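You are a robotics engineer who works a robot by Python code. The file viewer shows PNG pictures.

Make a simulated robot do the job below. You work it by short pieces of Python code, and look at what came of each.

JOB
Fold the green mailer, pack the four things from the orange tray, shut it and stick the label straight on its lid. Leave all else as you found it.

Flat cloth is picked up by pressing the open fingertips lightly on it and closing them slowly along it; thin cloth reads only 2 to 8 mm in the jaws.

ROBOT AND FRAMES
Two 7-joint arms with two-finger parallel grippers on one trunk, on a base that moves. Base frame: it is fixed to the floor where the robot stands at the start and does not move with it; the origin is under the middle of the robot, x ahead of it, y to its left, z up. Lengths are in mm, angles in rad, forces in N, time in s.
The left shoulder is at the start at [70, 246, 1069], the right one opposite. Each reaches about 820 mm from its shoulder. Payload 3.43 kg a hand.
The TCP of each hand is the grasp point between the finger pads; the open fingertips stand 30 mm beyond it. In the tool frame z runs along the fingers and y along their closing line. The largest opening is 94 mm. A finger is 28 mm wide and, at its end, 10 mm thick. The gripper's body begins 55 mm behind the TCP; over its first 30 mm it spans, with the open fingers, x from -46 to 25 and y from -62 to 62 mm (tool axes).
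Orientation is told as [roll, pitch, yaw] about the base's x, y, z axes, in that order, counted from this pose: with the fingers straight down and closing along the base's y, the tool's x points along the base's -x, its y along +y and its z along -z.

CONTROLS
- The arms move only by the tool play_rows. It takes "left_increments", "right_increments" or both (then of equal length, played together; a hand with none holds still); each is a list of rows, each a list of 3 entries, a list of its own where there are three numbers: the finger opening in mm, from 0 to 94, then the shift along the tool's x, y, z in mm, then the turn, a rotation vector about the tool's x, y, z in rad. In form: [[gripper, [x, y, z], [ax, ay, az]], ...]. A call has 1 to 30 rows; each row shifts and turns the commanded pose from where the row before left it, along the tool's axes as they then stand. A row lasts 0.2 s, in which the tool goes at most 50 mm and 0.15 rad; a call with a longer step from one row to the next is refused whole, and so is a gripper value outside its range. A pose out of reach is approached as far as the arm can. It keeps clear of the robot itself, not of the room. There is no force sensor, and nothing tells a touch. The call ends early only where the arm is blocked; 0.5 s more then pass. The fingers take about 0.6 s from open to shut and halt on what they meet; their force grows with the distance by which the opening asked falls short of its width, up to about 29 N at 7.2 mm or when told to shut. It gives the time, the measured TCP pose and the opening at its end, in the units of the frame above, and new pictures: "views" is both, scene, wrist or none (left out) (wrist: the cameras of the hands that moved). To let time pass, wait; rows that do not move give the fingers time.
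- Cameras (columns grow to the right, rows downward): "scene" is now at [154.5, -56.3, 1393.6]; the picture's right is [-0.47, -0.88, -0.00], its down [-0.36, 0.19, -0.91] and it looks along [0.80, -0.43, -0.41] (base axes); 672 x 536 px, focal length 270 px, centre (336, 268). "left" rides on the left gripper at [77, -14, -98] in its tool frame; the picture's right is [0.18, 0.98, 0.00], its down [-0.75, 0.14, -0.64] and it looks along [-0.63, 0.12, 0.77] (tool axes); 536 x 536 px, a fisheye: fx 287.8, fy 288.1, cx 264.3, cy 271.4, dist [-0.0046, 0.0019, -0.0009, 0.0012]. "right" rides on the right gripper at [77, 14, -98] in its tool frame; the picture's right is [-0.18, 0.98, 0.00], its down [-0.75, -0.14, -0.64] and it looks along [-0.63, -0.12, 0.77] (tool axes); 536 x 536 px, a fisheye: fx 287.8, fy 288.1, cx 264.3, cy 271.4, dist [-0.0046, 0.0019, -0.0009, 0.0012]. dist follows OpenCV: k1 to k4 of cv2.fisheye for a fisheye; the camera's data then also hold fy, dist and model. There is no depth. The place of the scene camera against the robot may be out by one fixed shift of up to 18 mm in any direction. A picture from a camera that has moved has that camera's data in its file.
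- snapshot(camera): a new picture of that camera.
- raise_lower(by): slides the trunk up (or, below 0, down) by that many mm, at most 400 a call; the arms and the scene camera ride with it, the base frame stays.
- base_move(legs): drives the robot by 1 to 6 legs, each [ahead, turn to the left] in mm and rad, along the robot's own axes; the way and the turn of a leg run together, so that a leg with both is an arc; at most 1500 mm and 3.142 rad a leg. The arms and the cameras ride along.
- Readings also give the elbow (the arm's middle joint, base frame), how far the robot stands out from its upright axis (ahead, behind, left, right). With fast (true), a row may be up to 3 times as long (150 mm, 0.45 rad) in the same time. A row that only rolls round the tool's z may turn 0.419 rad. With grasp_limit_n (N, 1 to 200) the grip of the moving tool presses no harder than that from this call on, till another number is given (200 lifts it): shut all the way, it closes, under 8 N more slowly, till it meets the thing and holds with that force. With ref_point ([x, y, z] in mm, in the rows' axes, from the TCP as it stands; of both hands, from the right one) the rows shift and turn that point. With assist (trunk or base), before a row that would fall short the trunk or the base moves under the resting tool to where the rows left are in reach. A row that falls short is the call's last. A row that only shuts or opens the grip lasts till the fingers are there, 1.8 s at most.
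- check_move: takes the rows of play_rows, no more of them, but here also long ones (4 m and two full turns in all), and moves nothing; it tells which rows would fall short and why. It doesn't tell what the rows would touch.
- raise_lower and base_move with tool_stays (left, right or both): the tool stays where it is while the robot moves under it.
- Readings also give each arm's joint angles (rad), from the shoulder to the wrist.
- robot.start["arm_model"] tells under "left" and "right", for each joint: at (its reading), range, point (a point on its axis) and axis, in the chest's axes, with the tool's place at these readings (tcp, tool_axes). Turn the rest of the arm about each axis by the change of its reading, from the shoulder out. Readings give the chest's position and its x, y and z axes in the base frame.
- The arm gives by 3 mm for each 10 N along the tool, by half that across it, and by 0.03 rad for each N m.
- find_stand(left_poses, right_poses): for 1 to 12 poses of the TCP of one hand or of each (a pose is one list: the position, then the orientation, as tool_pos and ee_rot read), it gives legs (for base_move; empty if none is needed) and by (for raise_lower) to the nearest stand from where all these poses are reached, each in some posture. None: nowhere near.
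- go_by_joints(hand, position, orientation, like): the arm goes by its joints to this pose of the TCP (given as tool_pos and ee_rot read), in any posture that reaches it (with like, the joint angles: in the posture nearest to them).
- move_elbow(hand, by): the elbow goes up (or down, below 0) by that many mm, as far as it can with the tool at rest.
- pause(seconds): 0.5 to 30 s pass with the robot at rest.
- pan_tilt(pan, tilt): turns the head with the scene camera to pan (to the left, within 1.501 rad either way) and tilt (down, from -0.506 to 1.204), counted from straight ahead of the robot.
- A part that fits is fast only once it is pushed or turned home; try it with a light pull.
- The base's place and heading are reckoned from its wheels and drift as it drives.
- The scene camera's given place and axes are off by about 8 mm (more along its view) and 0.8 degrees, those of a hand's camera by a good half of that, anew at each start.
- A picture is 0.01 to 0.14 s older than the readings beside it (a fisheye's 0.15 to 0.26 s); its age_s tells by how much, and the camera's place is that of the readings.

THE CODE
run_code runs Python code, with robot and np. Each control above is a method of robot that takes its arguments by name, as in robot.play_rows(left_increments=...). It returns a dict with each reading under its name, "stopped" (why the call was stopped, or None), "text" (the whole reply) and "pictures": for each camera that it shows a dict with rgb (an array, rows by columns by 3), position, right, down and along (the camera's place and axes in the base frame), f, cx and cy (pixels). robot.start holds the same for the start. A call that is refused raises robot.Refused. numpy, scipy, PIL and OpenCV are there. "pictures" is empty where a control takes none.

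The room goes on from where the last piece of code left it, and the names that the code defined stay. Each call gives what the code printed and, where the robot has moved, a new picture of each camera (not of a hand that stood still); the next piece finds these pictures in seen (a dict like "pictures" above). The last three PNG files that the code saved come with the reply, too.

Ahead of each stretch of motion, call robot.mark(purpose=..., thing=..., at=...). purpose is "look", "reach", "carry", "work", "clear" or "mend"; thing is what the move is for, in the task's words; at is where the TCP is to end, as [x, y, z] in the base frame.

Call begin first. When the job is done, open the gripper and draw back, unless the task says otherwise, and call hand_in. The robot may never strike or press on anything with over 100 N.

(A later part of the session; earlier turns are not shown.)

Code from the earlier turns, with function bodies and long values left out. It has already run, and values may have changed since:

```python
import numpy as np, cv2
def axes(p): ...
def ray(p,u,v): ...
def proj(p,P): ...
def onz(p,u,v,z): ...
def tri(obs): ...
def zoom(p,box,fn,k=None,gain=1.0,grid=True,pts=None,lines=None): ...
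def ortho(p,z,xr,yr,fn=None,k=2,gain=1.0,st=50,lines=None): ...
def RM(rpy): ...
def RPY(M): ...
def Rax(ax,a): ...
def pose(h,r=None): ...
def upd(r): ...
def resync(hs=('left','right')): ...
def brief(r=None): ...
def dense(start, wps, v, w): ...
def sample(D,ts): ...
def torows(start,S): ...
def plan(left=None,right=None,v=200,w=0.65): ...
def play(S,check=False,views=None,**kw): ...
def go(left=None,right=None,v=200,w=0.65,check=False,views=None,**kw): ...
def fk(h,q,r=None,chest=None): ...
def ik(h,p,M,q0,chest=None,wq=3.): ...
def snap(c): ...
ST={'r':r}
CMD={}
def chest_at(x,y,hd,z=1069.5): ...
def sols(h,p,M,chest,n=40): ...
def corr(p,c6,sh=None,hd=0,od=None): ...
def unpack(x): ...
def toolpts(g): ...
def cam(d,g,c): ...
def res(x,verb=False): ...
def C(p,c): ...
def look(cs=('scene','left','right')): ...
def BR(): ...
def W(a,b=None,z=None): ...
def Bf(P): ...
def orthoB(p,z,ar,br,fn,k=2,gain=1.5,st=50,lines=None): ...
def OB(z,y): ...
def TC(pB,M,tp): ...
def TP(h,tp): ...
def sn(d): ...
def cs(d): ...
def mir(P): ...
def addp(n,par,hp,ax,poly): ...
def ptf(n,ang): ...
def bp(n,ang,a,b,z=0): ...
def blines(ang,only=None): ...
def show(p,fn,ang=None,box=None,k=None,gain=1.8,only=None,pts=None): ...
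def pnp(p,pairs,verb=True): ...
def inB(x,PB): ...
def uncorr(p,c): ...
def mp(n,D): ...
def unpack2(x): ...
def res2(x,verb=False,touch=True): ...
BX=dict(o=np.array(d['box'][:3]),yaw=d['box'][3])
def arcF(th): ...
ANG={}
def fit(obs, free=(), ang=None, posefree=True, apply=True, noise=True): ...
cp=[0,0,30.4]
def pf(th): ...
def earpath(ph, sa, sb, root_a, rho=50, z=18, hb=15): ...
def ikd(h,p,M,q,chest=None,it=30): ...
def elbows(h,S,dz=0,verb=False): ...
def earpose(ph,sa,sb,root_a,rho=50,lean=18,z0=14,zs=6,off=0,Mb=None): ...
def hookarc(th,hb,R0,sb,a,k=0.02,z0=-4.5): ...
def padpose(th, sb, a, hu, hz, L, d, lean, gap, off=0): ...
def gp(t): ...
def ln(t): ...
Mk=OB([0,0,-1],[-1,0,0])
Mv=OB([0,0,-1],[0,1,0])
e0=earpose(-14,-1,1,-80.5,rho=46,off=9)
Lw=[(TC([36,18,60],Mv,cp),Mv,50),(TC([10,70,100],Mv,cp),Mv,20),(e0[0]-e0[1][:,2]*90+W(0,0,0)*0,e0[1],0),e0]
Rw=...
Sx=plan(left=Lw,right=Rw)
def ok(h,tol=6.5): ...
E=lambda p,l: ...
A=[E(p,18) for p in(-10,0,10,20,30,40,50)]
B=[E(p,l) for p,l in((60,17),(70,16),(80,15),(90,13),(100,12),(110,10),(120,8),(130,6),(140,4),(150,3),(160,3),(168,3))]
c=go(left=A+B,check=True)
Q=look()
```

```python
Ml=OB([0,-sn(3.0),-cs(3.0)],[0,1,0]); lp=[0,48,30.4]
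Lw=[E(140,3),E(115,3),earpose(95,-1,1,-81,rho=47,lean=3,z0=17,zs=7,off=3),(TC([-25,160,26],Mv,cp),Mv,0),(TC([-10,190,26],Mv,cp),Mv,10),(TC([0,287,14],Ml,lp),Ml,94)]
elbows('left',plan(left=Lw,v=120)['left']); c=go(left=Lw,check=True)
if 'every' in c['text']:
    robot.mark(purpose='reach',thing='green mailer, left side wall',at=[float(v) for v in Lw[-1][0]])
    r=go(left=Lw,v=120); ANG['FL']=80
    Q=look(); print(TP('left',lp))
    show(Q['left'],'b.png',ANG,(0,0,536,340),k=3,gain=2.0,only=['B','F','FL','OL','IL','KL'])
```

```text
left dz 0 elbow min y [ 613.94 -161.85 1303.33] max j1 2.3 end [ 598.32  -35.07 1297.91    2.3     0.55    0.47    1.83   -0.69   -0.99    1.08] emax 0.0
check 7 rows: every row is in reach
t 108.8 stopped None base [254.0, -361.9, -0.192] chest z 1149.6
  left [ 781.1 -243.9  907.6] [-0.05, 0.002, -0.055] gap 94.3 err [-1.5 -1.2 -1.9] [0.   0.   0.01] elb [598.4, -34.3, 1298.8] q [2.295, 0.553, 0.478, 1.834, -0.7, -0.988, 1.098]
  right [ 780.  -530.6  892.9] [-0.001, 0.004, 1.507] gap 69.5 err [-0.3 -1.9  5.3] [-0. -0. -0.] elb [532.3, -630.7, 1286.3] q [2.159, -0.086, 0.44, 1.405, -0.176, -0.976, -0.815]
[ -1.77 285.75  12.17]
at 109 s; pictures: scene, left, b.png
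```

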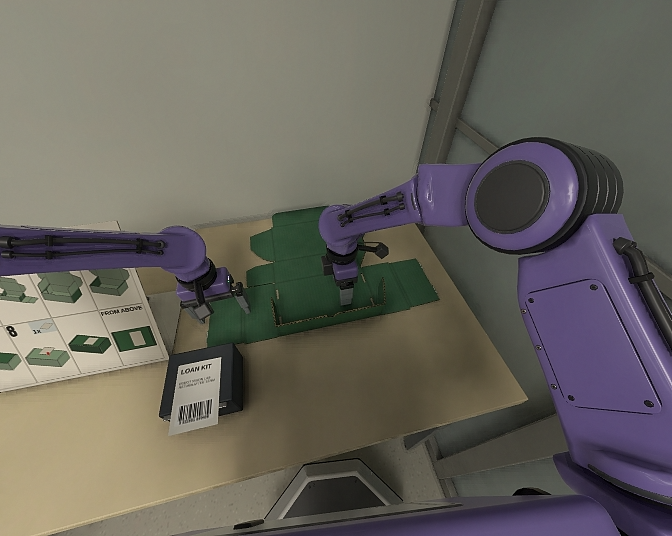

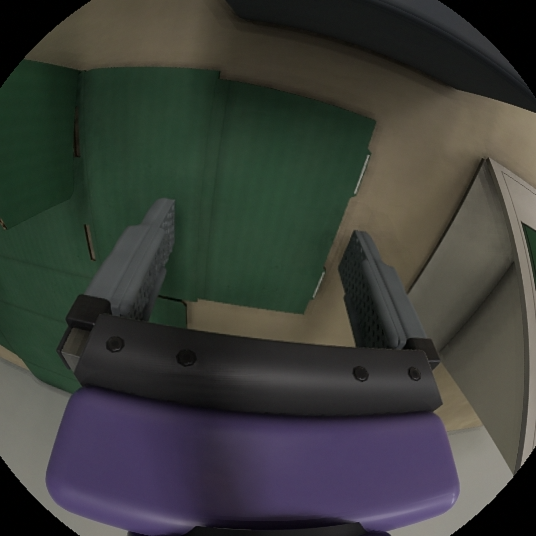

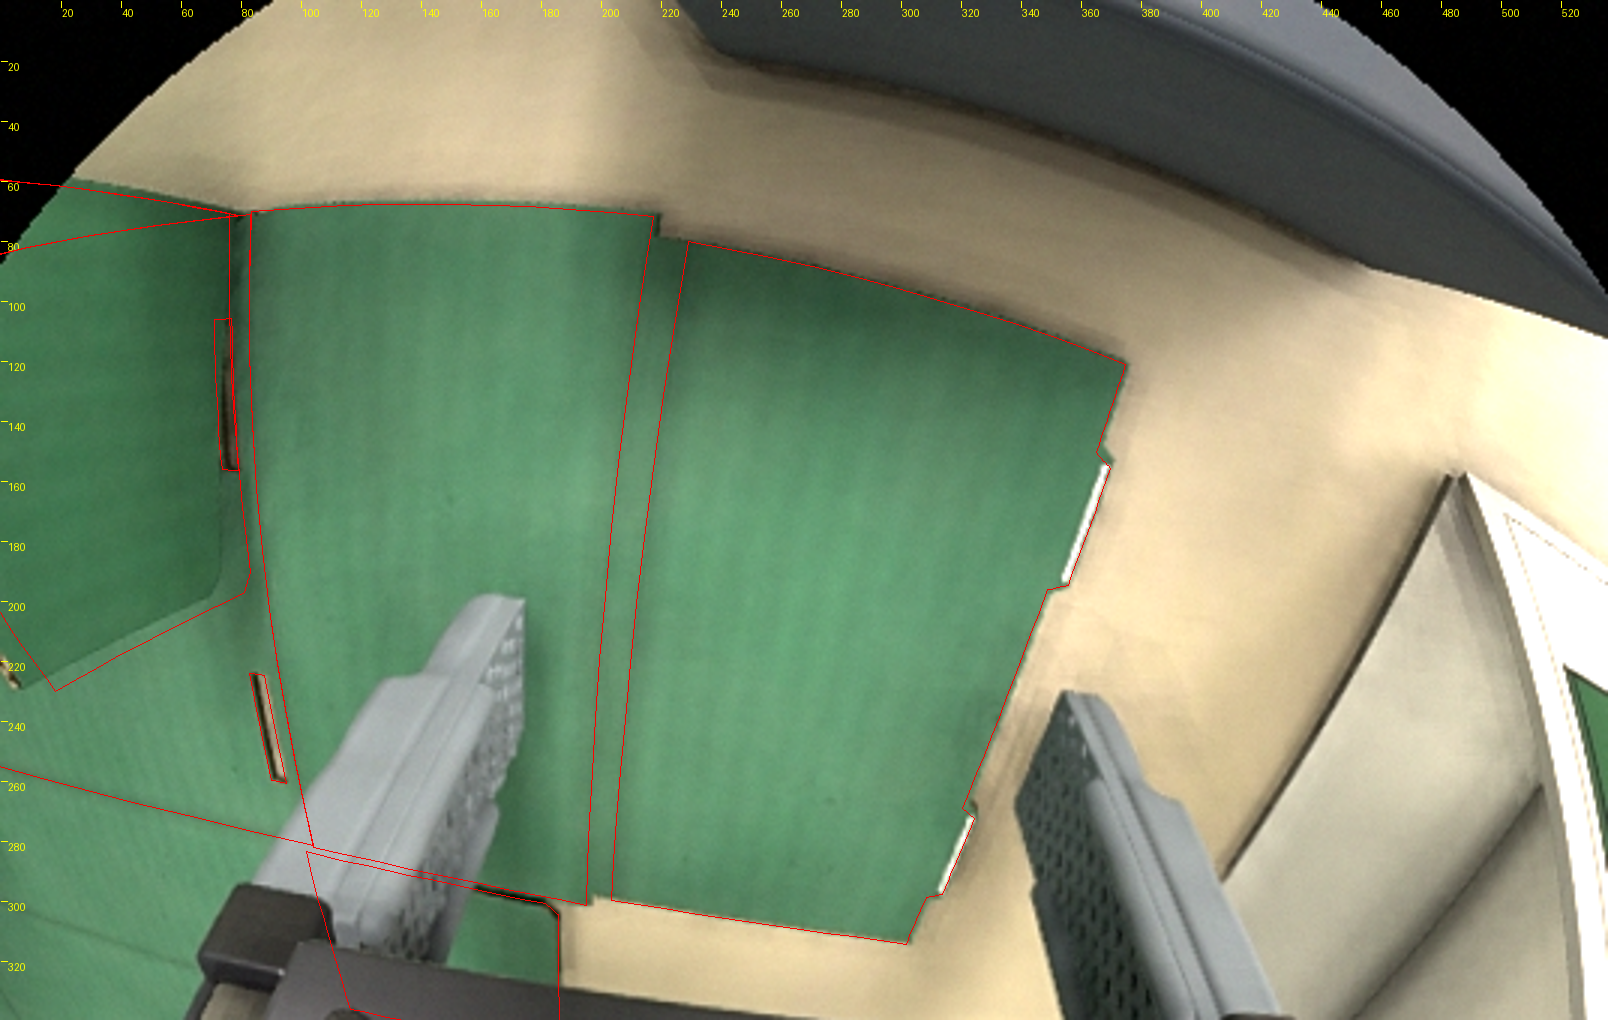

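```python
ANG['FL']=85
robot.mark(purpose='work',thing='green mailer, left side wall',at=[float(v) for v in TC([0,240,58],Ml,lp)])
r=go(left=[(TC([1,284,-3.8],Ml,lp),Ml,94,45),(TC([1,274,-3.8],Ml,lp),Ml,94,18)])
print(TP('left',lp)); Qa=look(('left',))
r=go(left=[(TC([1,273.3,-0.5],Ml,lp),Ml,94,20),(TC([1,272.7,8],Ml,lp),Ml,94,25)])
print(TP('left',lp)); Qb=look(('left',))
show(Qa['left'],'a.png',None,(180,100,420,340),k=3,gain=2.1)
show(Qb['left'],'b.png',None,(180,100,420,340),k=3,gain=2.1)
```

```text
t 110.6 stopped None base [254.0, -361.9, -0.192] chest z 1149.2
  left [ 781.8 -253.7  891.8] [-0.032, 0.0, -0.055] gap 94.3 err [-1.   2.   0.1] [ 0.02 -0.    0.01] elb [612.0, -51.9, 1290.7] q [2.244, 0.501, 0.489, 1.808, -0.723, -0.962, 1.129]
  right [ 778.5 -530.5  893.3] [-0.001, 0.006, 1.509] gap 69.5 err [-1.8 -1.8  5.7] [-0.01 -0.   -0.  ] elb [533.6, -628.9, 1285.5] q [2.161, -0.084, 0.438, 1.405, -0.178, -0.979, -0.817]
[ -0.41 276.59  -2.79]
t 111.8 stopped None base [254.0, -361.9, -0.192] chest z 1149.2
  left [ 781.7 -254.3  902. ] [-0.042, 0.0, -0.057] gap 94.3 err [-1.1  2.7 -1.5] [ 0.01 -0.    0.  ] elb [604.5, -50.6, 1297.8] q [2.269, 0.51, 0.494, 1.817, -0.698, -0.977, 1.122]
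  right [ 778.5 -531.   893.2] [0.001, 0.006, 1.51] gap 69.4 err [-1.8 -2.3  5.6] [-0.01  0.   -0.  ] elb [533.3, -626.2, 1285.6] q [2.161, -0.084, 0.438, 1.407, -0.178, -0.979, -0.817]
[ -0.38 275.67   6.94]
at 112 s; pictures: scene, left, a.png, b.png
```

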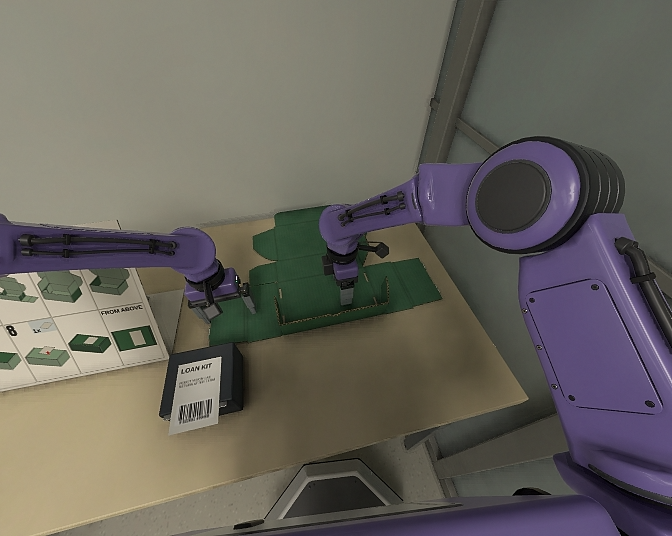

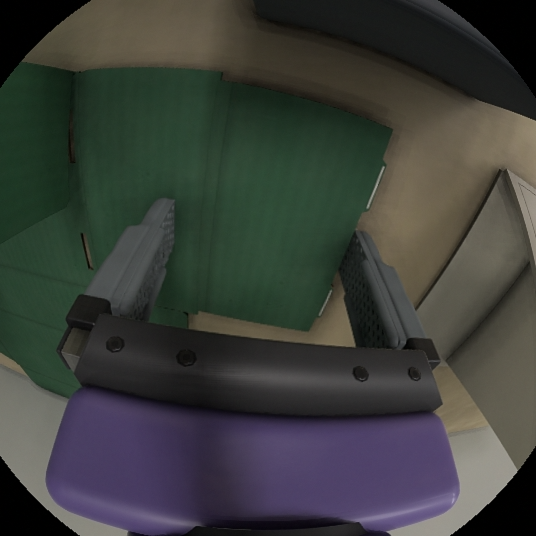

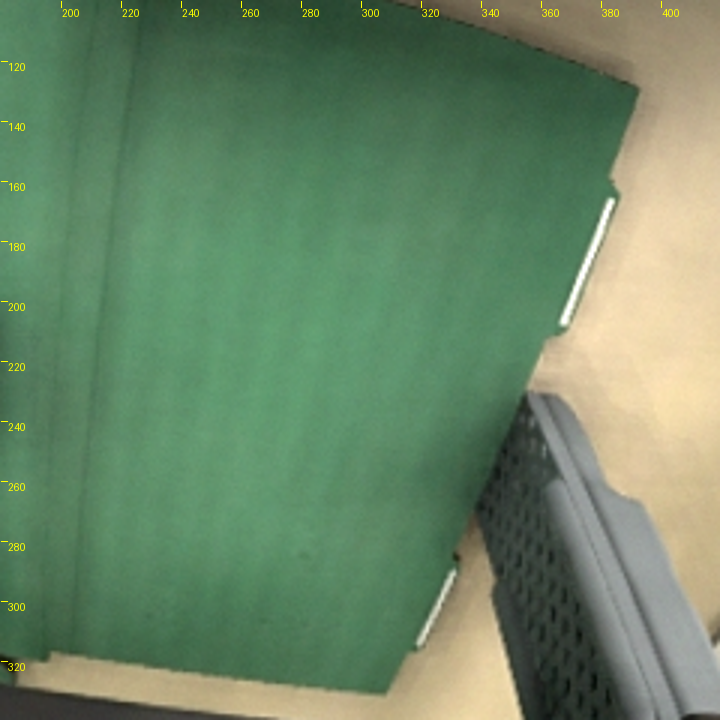

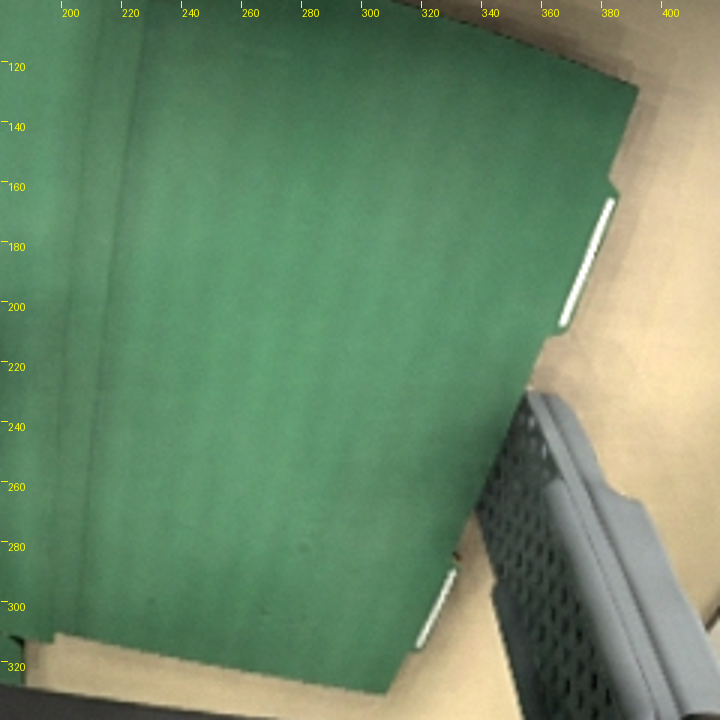

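```python
r=go(left=[(TC(hookarc(t,200.9,72,1,1,k=-0.03,z0=-1),Ml,lp),Ml,94,45) for t in range(13,59,5)])
print(TP('left',lp)); Qa=look(('left',))
BX['o']=W(0,-4,0)
if not r['stopped']:
    r=go(left=[(TC([1,254,62],Ml,lp),Ml,94,70),(TC([1,282,54],Ml,lp),Ml,94,110),(TC([1,283,20],Ml,lp),Ml,94,110)])
Q=look()
show(Qa['left'],'a.png',dict(ANG,IL=58),(60,40,460,340),k=2,gain=2.0,only=['IL','OL','B'])
show(Q['left'],'b.png',dict(ANG,IL=28),(60,40,460,340),k=3,gain=2.0,only=['IL','OL','B'])
```

```text
t 114.0 stopped None base [254.0, -361.9, -0.192] chest z 1148.8
  left [ 779.6 -292.4  953.5] [-0.049, -0.002, -0.057] gap 94.3 err [-1.1 -0.9 -0.6] [ 0. -0.  0.] elb [595.6, -61.8, 1315.0] q [2.34, 0.457, 0.572, 1.796, -0.569, -1.091, 1.175]
  right [ 778.4 -530.9  893.2] [0.001, 0.004, 1.51] gap 69.5 err [-1.9 -2.2  5.6] [-0.  0. -0.] elb [534.5, -631.1, 1286.5] q [2.161, -0.084, 0.44, 1.407, -0.176, -0.977, -0.817]
[ -0.1  237.28  58.12]
t 115.5 stopped None base [254.0, -361.9, -0.192] chest z 1150.0
  left [ 782.1 -253.1  915.5] [-0.051, -0.002, -0.056] gap 94.3 err [-1.  -2.4 -0. ] [ 0.   -0.    0.01] elb [602.7, -41.6, 1299.8] q [2.297, 0.532, 0.496, 1.827, -0.682, -1.0, 1.115]
  right [ 778.4 -530.9  893.2] [0.001, 0.004, 1.51] gap 69.5 err [-1.9 -2.2  5.6] [-0.  0. -0.] elb [534.5, -631.1, 1286.5] q [2.159, -0.086, 0.438, 1.407, -0.178, -0.976, -0.817]
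at 116 s; pictures: scene, left, a.png, b.png
```

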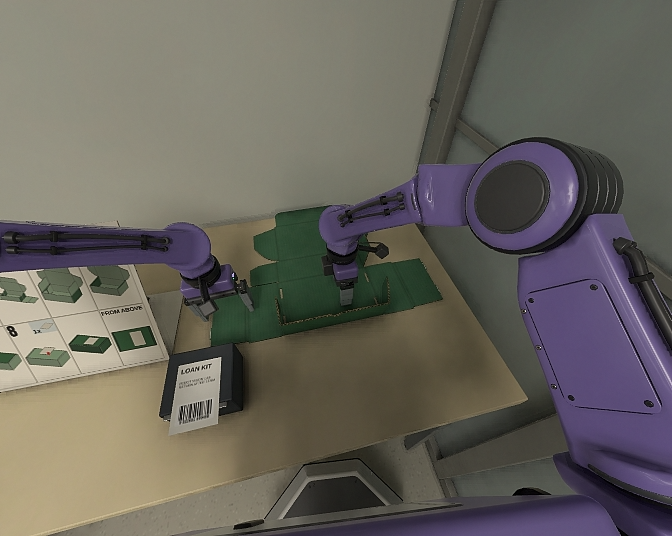

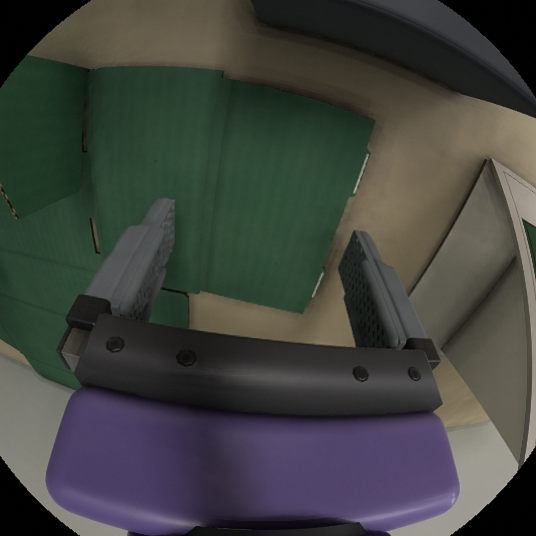

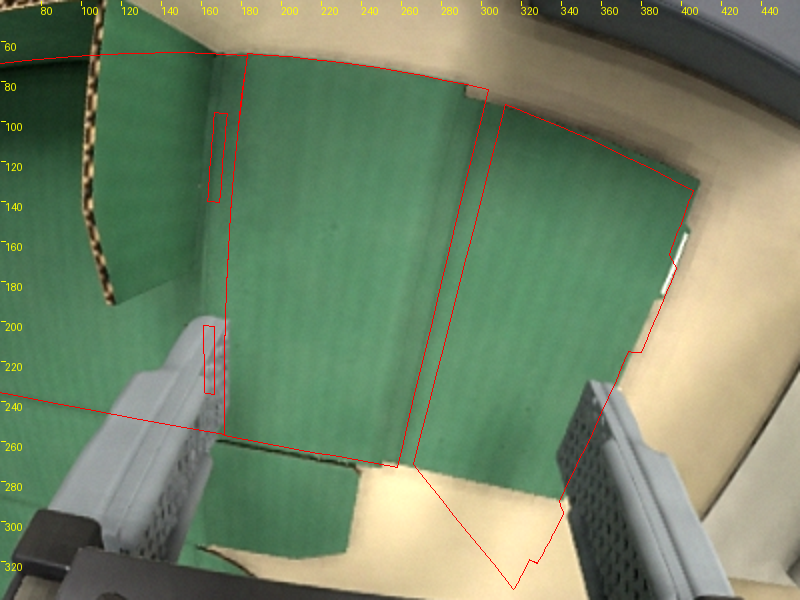

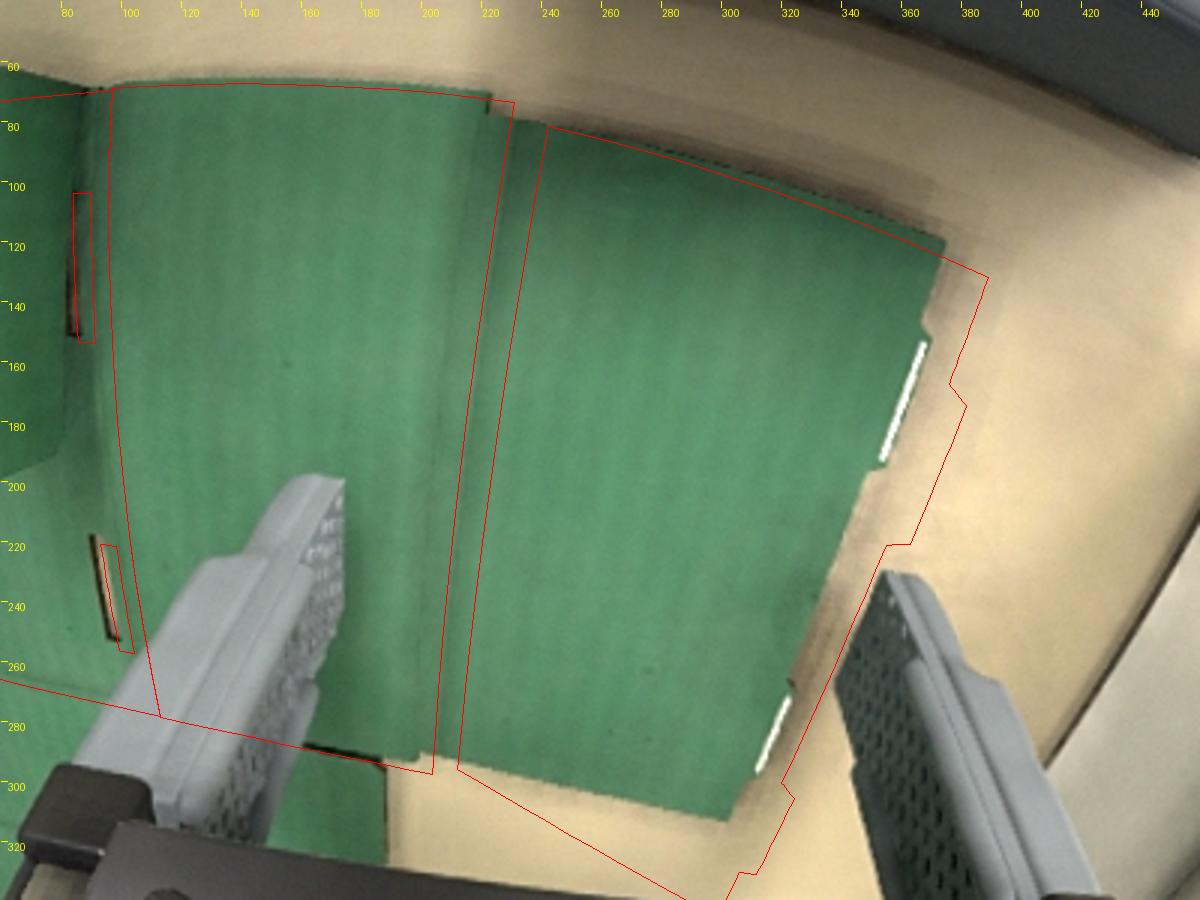

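```python
ANG.update(IL=8,OL=0,SL=0)
fit([(Q['left'],[('OL',-78.5,199.7,223.2,70.5),('IL',-72,280.8,374.5,119.8),('IL',72,280.8,301.8,312.8),('OL',78.5,199.7,198.5,293.8),('B',41,114.7,93.8,235.5),('KL',84,192.3,188.2,296.8),('B',-79,120,89.5,69)]),
(Qa['left'],[('OL',-78.5,199.7,292,81),('IL',-72,280.8,408.5,130),('KL',136.7,192.3,232,315),('KL',84,192.3,239,275)])],free=['IL','OL'])
print(bp('IL',ANG,0,279.3),TP('left',lp),TP('right',cp))
```

```text
rms 0.64 shift B [-0.61 -6.51  0.  ] yaw deg -0.1 {'IL': 6.0, 'OL': -0.5} cam [-0.22  1.39 -2.08  0.22 -1.39  1.03]
[  0.   278.96   6.34] [  0.09 287.1   20.03] [ 13.88 -36.9    0.13]
at 116 s; pictures: none, as the robot has not moved
```

```python
def Icorner(dl,thO=0):
    b=121.3+77.3*cs(thO)+6.3*cs(thO+dl/2)+74.4*cs(thO+dl)+1.3*sn(thO+dl); z=-1.3+77.3*sn(thO)+6.3*sn(thO+dl/2)+74.4*sn(thO+dl)-1.3*cs(thO+dl); return b,z
def pI(dl):
    b,z=Icorner(dl); feed=np.interp(dl,[6,45,70,90],[3,6.5,5,4]); dd=np.interp(dl,[6,50,70,90],[5.5,7,15,28])
    return [1,b+1+1.5-feed,z-dd+1]
print([np.round(pI(t),1) for t in(6,20,45,70,90)])
robot.mark(purpose='mend',thing='green mailer, left side wall',at=[float(v) for v in TC(pI(90),Ml,lp)])
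r=go(right=[(CMD['right'][0]+[0,0,-2],None)],left=[(TC([1,286,-0.8],Ml,lp),Ml,94,45),(TC(pI(6),Ml,lp),Ml,94,20)])
r=go(left=[(TC(pI(t),Ml,lp),Ml,94,50) for t in range(10,56,5)]); Qa=look(('left',))
show(Qa['left'],'a.png',dict(ANG,SL=27,IL=27),(60,40,460,340),k=2,gain=2.0,only=['IL','OL','B'])
```

```text
[array([  1. , 278.5,   1. ]), array([  1. , 273.4,  19. ]), array([  1. , 253.9,  47. ]), array([  1. , 227.9,  57.8]), array([  1. , 202.9,  50.6])]
t 117.2 stopped None base [254.0, -361.9, -0.192] chest z 1150.4
  left [ 782.2 -259.3  896.9] [-0.04, -0.002, -0.058] gap 94.3 err [-0.1  2.4  0.3] [ 0.01 -0.    0.  ] elb [611.7, -51.4, 1289.1] q [2.241, 0.504, 0.506, 1.805, -0.721, -0.97, 1.136]
  right [ 778.4 -530.9  893.2] [-0.001, 0.007, 1.509] gap 69.5 err [-1.9 -2.2  7.6] [-0.01 -0.   -0.  ] elb [534.5, -631.1, 1286.5] q [2.159, -0.084, 0.438, 1.405, -0.178, -0.977, -0.817]
t 119.2 stopped None base [254.0, -361.9, -0.192] chest z 1148.4
  left [ 779.4 -295.9  948.7] [-0.043, -0.002, -0.056] gap 94.3 err [-0.8 -0.3 -0.6] [ 0.01 -0.    0.01] elb [599.8, -68.0, 1315.4] q [2.323, 0.447, 0.579, 1.789, -0.581, -1.086, 1.187]
  right [ 778.6 -531.4  892.9] [-0.003, 0.005, 1.51] gap 69.4 err [-1.7 -2.7  7.3] [-0.01 -0.   -0.  ] elb [530.4, -629.6, 1287.2] q [2.161, -0.084, 0.44, 1.407, -0.178, -0.977, -0.819]
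at 119 s; pictures: scene, left, a.png
```

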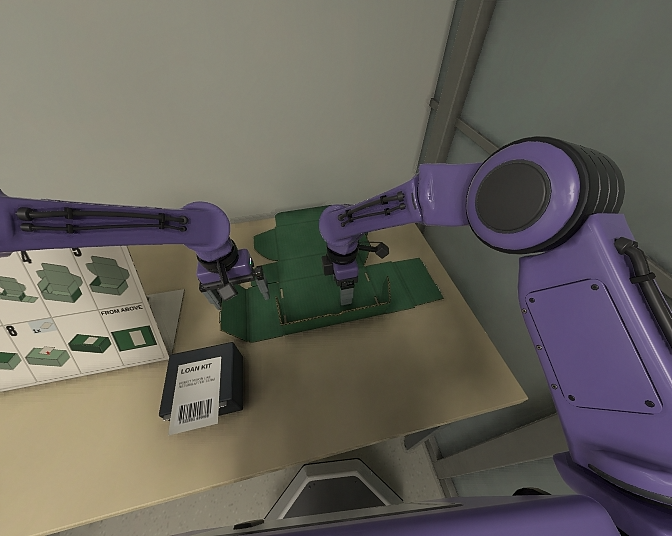

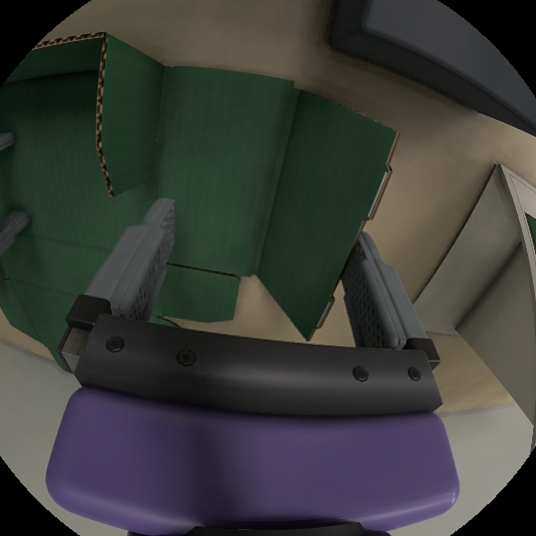

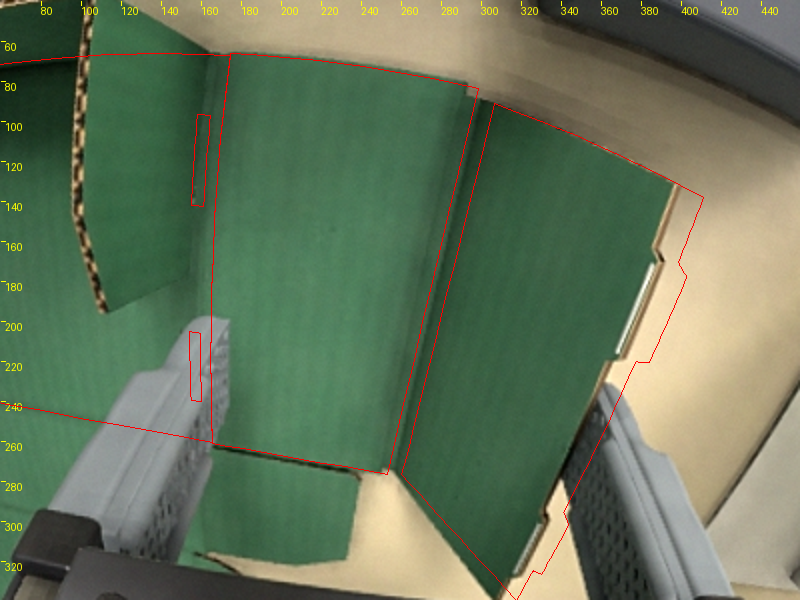

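```python
BX['o']=W(0,-3,0)
Mv=OB([0,0,-1],[0,1,0])
def pI(dl):
    b,z=Icorner(dl); feed=np.interp(dl,[55,70,90],[3,2.5,2.5]); dd=np.interp(dl,[55,70,80,90],[8,11,17,28])
    return [1,b+2.5-feed,z-dd+1]
robot.mark(purpose='work',thing='green mailer, left side wall',at=[float(v) for v in TC([1,203,48],Mv,cp)])
r=go(left=[(TC(pI(t),Ml,lp),Ml,94,50) for t in range(60,91,5)]); Qa=look(('left',))
show(Qa['left'],'a.png',dict(ANG,SL=45,IL=45),(60,40,460,340),k=2,gain=2.0,only=['IL','OL','B'])
print(TP('left',lp))
```

```text
t 120.9 stopped None base [254.0, -361.9, -0.192] chest z 1148.5
  left [ 776.  -340.1  945.6] [-0.047, -0.001, -0.054] gap 94.3 err [-1.5 -1.4 -0.5] [ 0.01 -0.    0.01] elb [608.6, -102.9, 1314.7] q [2.279, 0.326, 0.627, 1.721, -0.532, -1.07, 1.225]
  right [ 778.6 -531.4  892.9] [-0.001, 0.005, 1.51] gap 69.4 err [-1.7 -2.7  7.3] [-0.01 -0.   -0.  ] elb [533.4, -628.1, 1288.5] q [2.161, -0.084, 0.438, 1.407, -0.178, -0.977, -0.819]
[ -0.71 203.02  50.31]
at 121 s; pictures: scene, left, a.png
```

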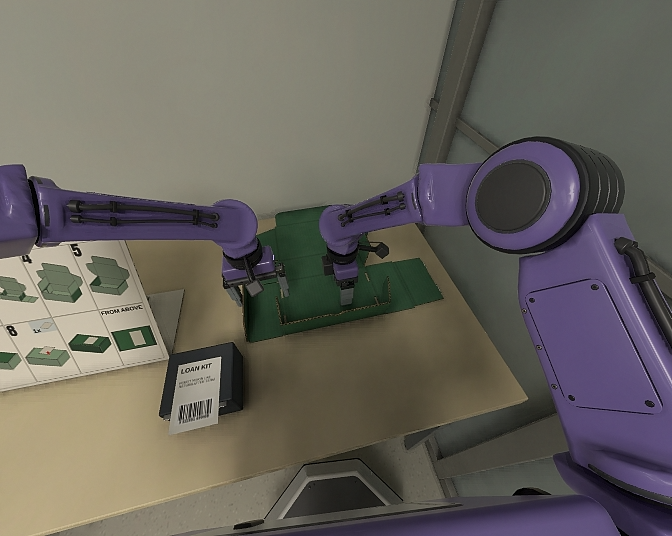

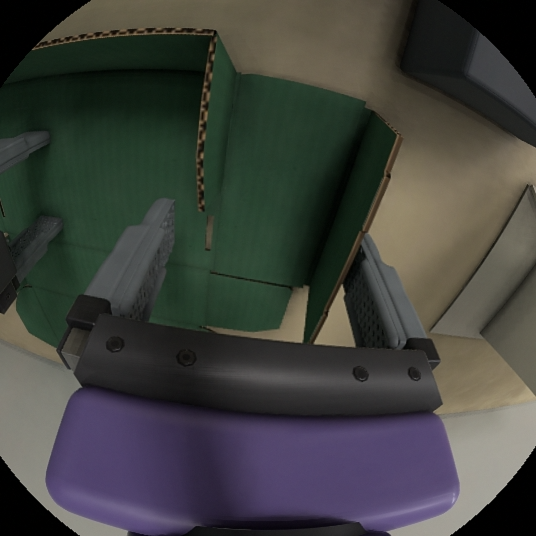

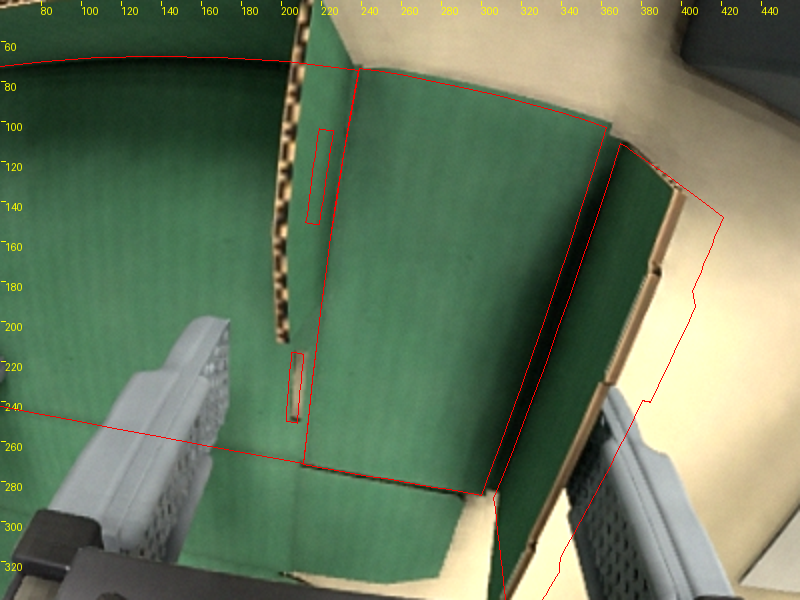

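```python
r=go(left=[(TC([5,203.5,47],Mv,cp),Mv,0)],v=45)
r=go(left=[(None,None,0),(CMD['left'][0]+[0,0,0.01],None,0)])
print('gap',r['left_finger_gap'],TP('left',cp)); Qa=look(('left',))
def pO(th): return np.array([5,203.5+77.3*(cs(th)-1)+6.3*(cs((th+90)/2)-cs(45)),47+77.3*sn(th)+6.3*(sn((th+90)/2)-sn(45))])
A=[(TC(pO(t),Mv,cp),Mv,0) for t in range(5,86,5)]
c=go(left=A,check=True)
if 'every' in c['text'] and r['left_finger_gap']<5:
    r=go(left=A[:9],v=60)
    if ok('left'): r=go(left=A[9:],v=60)
Q=look()
show(Qa['left'],'a.png',dict(ANG,SL=45,IL=45),(60,40,460,340),k=2,gain=2.0,only=['IL','OL','B'])
show(Q['left'],'b.png',dict(ANG,OL=85,SL=2,IL=3),(60,40,460,340),k=2,gain=2.0,only=['IL','OL','B'])
```

```text
t 122.9 stopped None base [254.0, -361.9, -0.192] chest z 1149.2
  left [ 781.2 -291.1  943. ] [0.022, -0.001, -0.054] gap 2.4 err [-3.1  2.4  2.9] [ 0.02 -0.    0.01] elb [603.6, -83.3, 1314.2] q [2.313, 0.389, 0.56, 1.759, -0.576, -1.115, 1.21]
  right [ 778.6 -531.3  892.9] [0.0, 0.005, 1.51] gap 69.4 err [-1.7 -2.6  7.3] [-0.01  0.   -0.  ] elb [532.6, -627.9, 1283.5] q [2.157, -0.084, 0.436, 1.403, -0.18, -0.979, -0.819]
t 123.3 stopped None base [254.0, -361.9, -0.192] chest z 1149.2
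  left [ 781.2 -291.3  943. ] [0.03, -0.002, -0.057] gap 2.1 err [-3.1  2.2  2.9] [ 0.03 -0.    0.01] elb [599.6, -80.9, 1314.3] q [2.313, 0.386, 0.559, 1.758, -0.574, -1.117, 1.211]
  right [ 778.6 -531.3  892.9] [0.0, 0.005, 1.51] gap 69.4 err [-1.7 -2.6  7.3] [-0.01  0.   -0.  ] elb [532.6, -627.9, 1283.5] q [2.157, -0.084, 0.436, 1.403, -0.178, -0.979, -0.819]
gap 2.1 [  1.85 206.45  49.95]
check 4 rows: every row is in reach
t 125.2 stopped None base [254.0, -361.9, -0.192] chest z 1149.2
  left [ 780.9 -315.1  998.6] [0.031, 0.0, -0.057] gap 2.1 err [-1.8  3.1  2.5] [ 0.03 -0.    0.01] elb [591.0, -91.9, 1336.4] q [2.388, 0.353, 0.623, 1.712, -0.442, -1.265, 1.246]
  right [ 778.5 -531.3  892.9] [0.0, 0.005, 1.508] gap 69.5 err [-1.8 -2.6  7.3] [-0.01  0.   -0.  ] elb [530.6, -627.9, 1288.1] q [2.155, -0.084, 0.436, 1.405, -0.18, -0.976, -0.817]
t 126.9 stopped None base [254.0, -361.9, -0.192] chest z 1149.7
  left [ 777.7 -369.5 1026. ] [0.008, 0.001, -0.058] gap 2.1 err [-1.9 -1.4  7.1] [0.01 0.   0.  ] elb [591.1, -124.6, 1338.2] q [2.372, 0.246, 0.709, 1.595, -0.332, -1.339, 1.297]
  right [ 778.3 -531.4  892.9] [-0.002, 0.005, 1.508] gap 69.3 err [-2.  -2.7  7.3] [-0.01 -0.   -0.  ] elb [532.9, -632.6, 1283.7] q [2.155, -0.084, 0.438, 1.4, -0.176, -0.979, -0.817]
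at 127 s; pictures: scene, left, a.png, b.png
```

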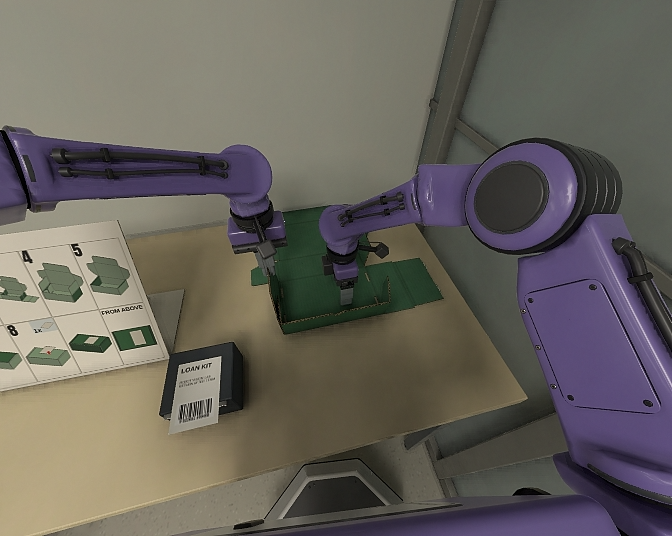

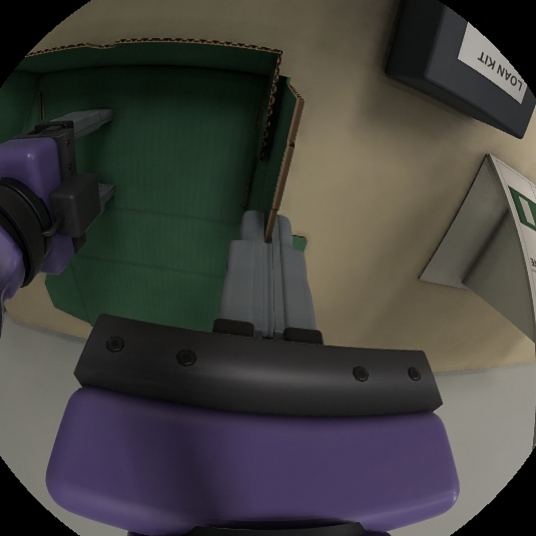

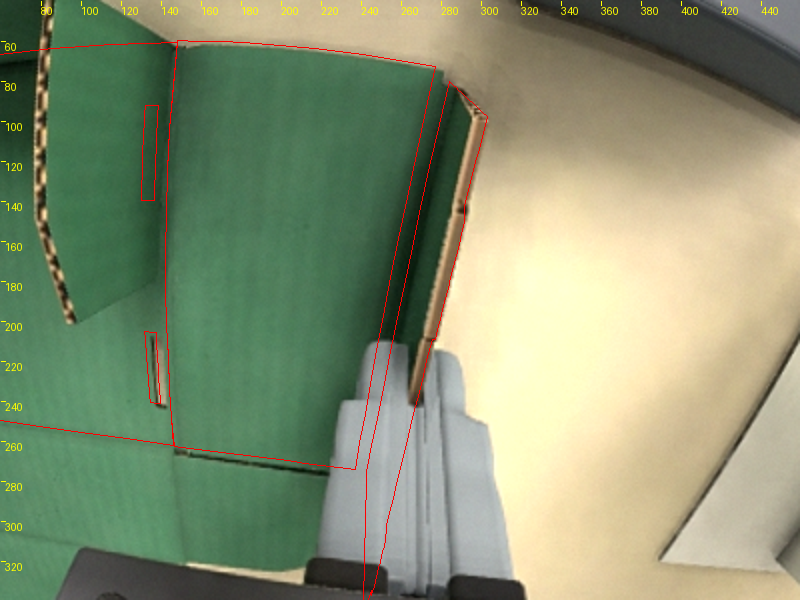

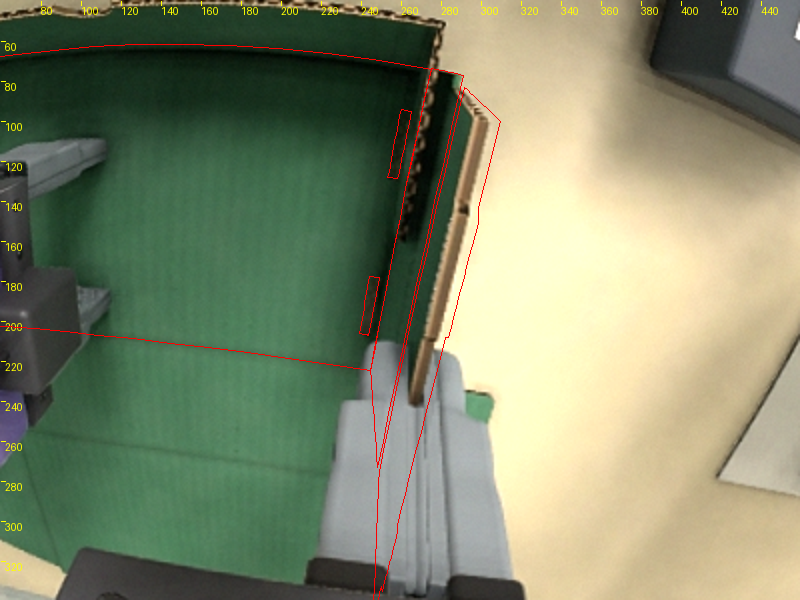

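```python
Ml=OB([0,-sn(3.0),-cs(3.0)],[0,1,0])
Lw=[(TC(pO(t)+[0,0,4],Mv,cp),Mv,0) for t in(75,60,48)]
robot.mark(purpose='clear',thing='green mailer, left side wall',at=[float(v) for v in Lw[-1][0]])
r=go(left=Lw,v=90)
Lw=[(TC(pO(48)+[0,4,6],Mv,cp),Mv,60,60),(TC([112,180,112],Mv,cp),Mv,70),(TC([113,200,60],Ml,lp),Ml,94),(TC([113,198,15],Ml,lp),Ml,94)]
c=go(left=Lw,check=True)
if 'every' in c['text']:
    robot.mark(purpose='reach',thing='green mailer, left back ear',at=[float(v) for v in Lw[-1][0]])
    r=go(left=Lw[:2],v=130); Qa=look(('left','scene'))
    show(Qa['left'],'a.png',dict(ANG,OL=45,SL=18,IL=18),(60,0,460,340),k=2,gain=2.0,only=['IL','OL','B','KL'])
```

```text
t 128.2 stopped None base [254.0, -361.8, -0.192] chest z 1150.0
  left [ 780.3 -320.2 1007.1] [0.016, -0.003, -0.06] gap 2.2 err [-2.2  1.   4.2] [ 0.02 -0.    0.  ] elb [589.1, -89.1, 1336.1] q [2.395, 0.358, 0.641, 1.705, -0.429, -1.278, 1.25]
  right [ 778.4 -531.4  892.9] [-0.002, 0.005, 1.508] gap 69.3 err [-1.9 -2.7  7.3] [-0.01 -0.   -0.  ] elb [532.9, -632.6, 1283.7] q [2.157, -0.084, 0.438, 1.403, -0.178, -0.977, -0.817]
check 8 rows: every row is in reach
t 130.7 stopped None base [254.0, -361.9, -0.192] chest z 1148.7
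  left [ 889.4 -324.1 1004.6] [0.0, 0.002, -0.06] gap 69.2 err [-0.2 -0.5 -0.5] [0. 0. 0.] elb [627.6, -130.7, 1282.6] q [2.128, 0.246, 0.681, 1.155, -0.305, -1.478, 1.068]
  right [ 778.4 -531.4  892.9] [-0.001, 0.003, 1.508] gap 69.2 err [-1.9 -2.7  7.3] [-0. -0. -0.] elb [532.5, -630.1, 1286.3] q [2.161, -0.084, 0.438, 1.407, -0.178, -0.977, -0.815]
at 131 s; pictures: scene, left, a.png
```

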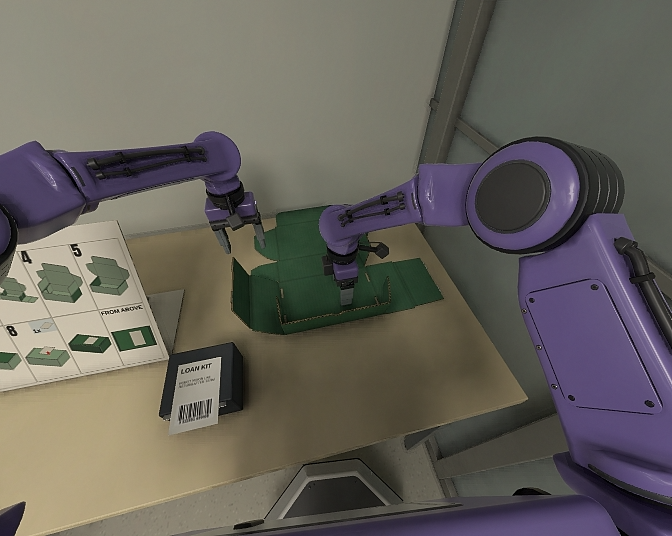

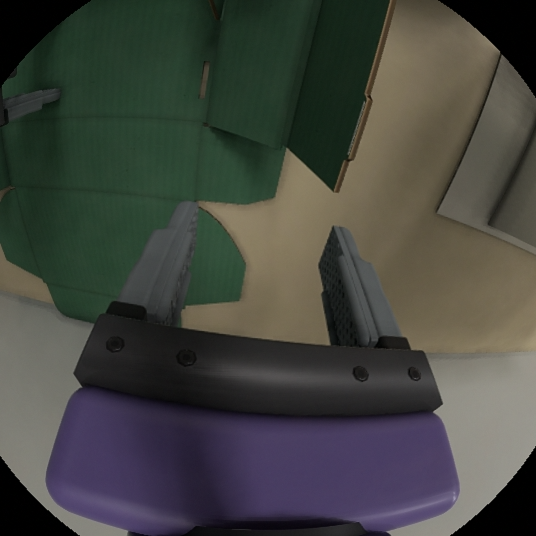

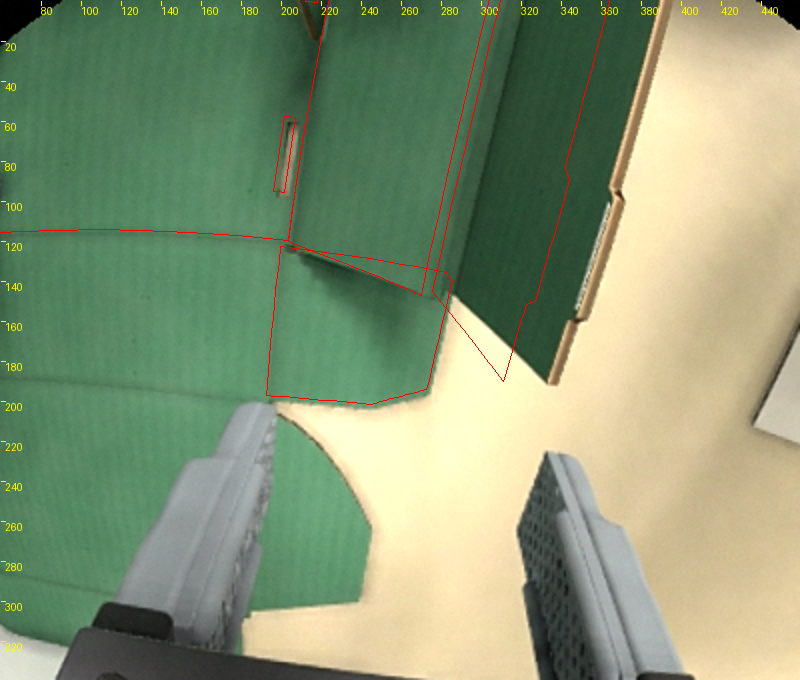

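```python
P=look(['scene','left','right'])
ANG.update(OL=40,SL=15,IL=15)
show(P['scene'],'s.png',ANG,box=(200,100,672,480),k=2.2,gain=1.3)
show(P['left'],'l.png',None,k=1.8,gain=1.5)
show(P['right'],'r.png',None,k=1.8,gain=1.5)
brief()
```

```text
Traceback (most recent call last):
  File "code70", line 3, in <module>
    show(P['scene'],'s.png',ANG,box=(200,100,672,480),k=2.2,gain=1.3)
    ~~~~^^^^^^^^^^^^^^^^^^^^^^^^^^^^^^^^^^^^^^^^^^^^^^^^^^^^^^^^^^^^^
TypeError: 'float' object cannot be interpreted as an integer
at 131 s; pictures: none, as the robot has not moved
```

```python
show(P['scene'],'s.png',ANG,box=(200,100,672,480),k=3,gain=1.3)
show(P['left'],'l.png',None,k=2,gain=1.5)
show(P['right'],'r.png',None,k=2,gain=1.5)
brief()
```

```text
t 130.7 stopped None base [254.0, -361.9, -0.192] chest z 1148.7
  left [ 889.4 -324.1 1004.6] [0.0, 0.002, -0.06] gap 69.2 err [-0.2 -0.5 -0.5] [0. 0. 0.] elb [627.6, -130.7, 1282.6] q [2.128, 0.246, 0.681, 1.155, -0.305, -1.478, 1.068]
  right [ 778.4 -531.4  892.9] [-0.001, 0.003, 1.508] gap 69.2 err [-1.9 -2.7  7.3] [-0. -0. -0.] elb [532.5, -630.1, 1286.3] q [2.161, -0.084, 0.438, 1.407, -0.178, -0.977, -0.815]
at 131 s; pictures: s.png, l.png, r.png
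```

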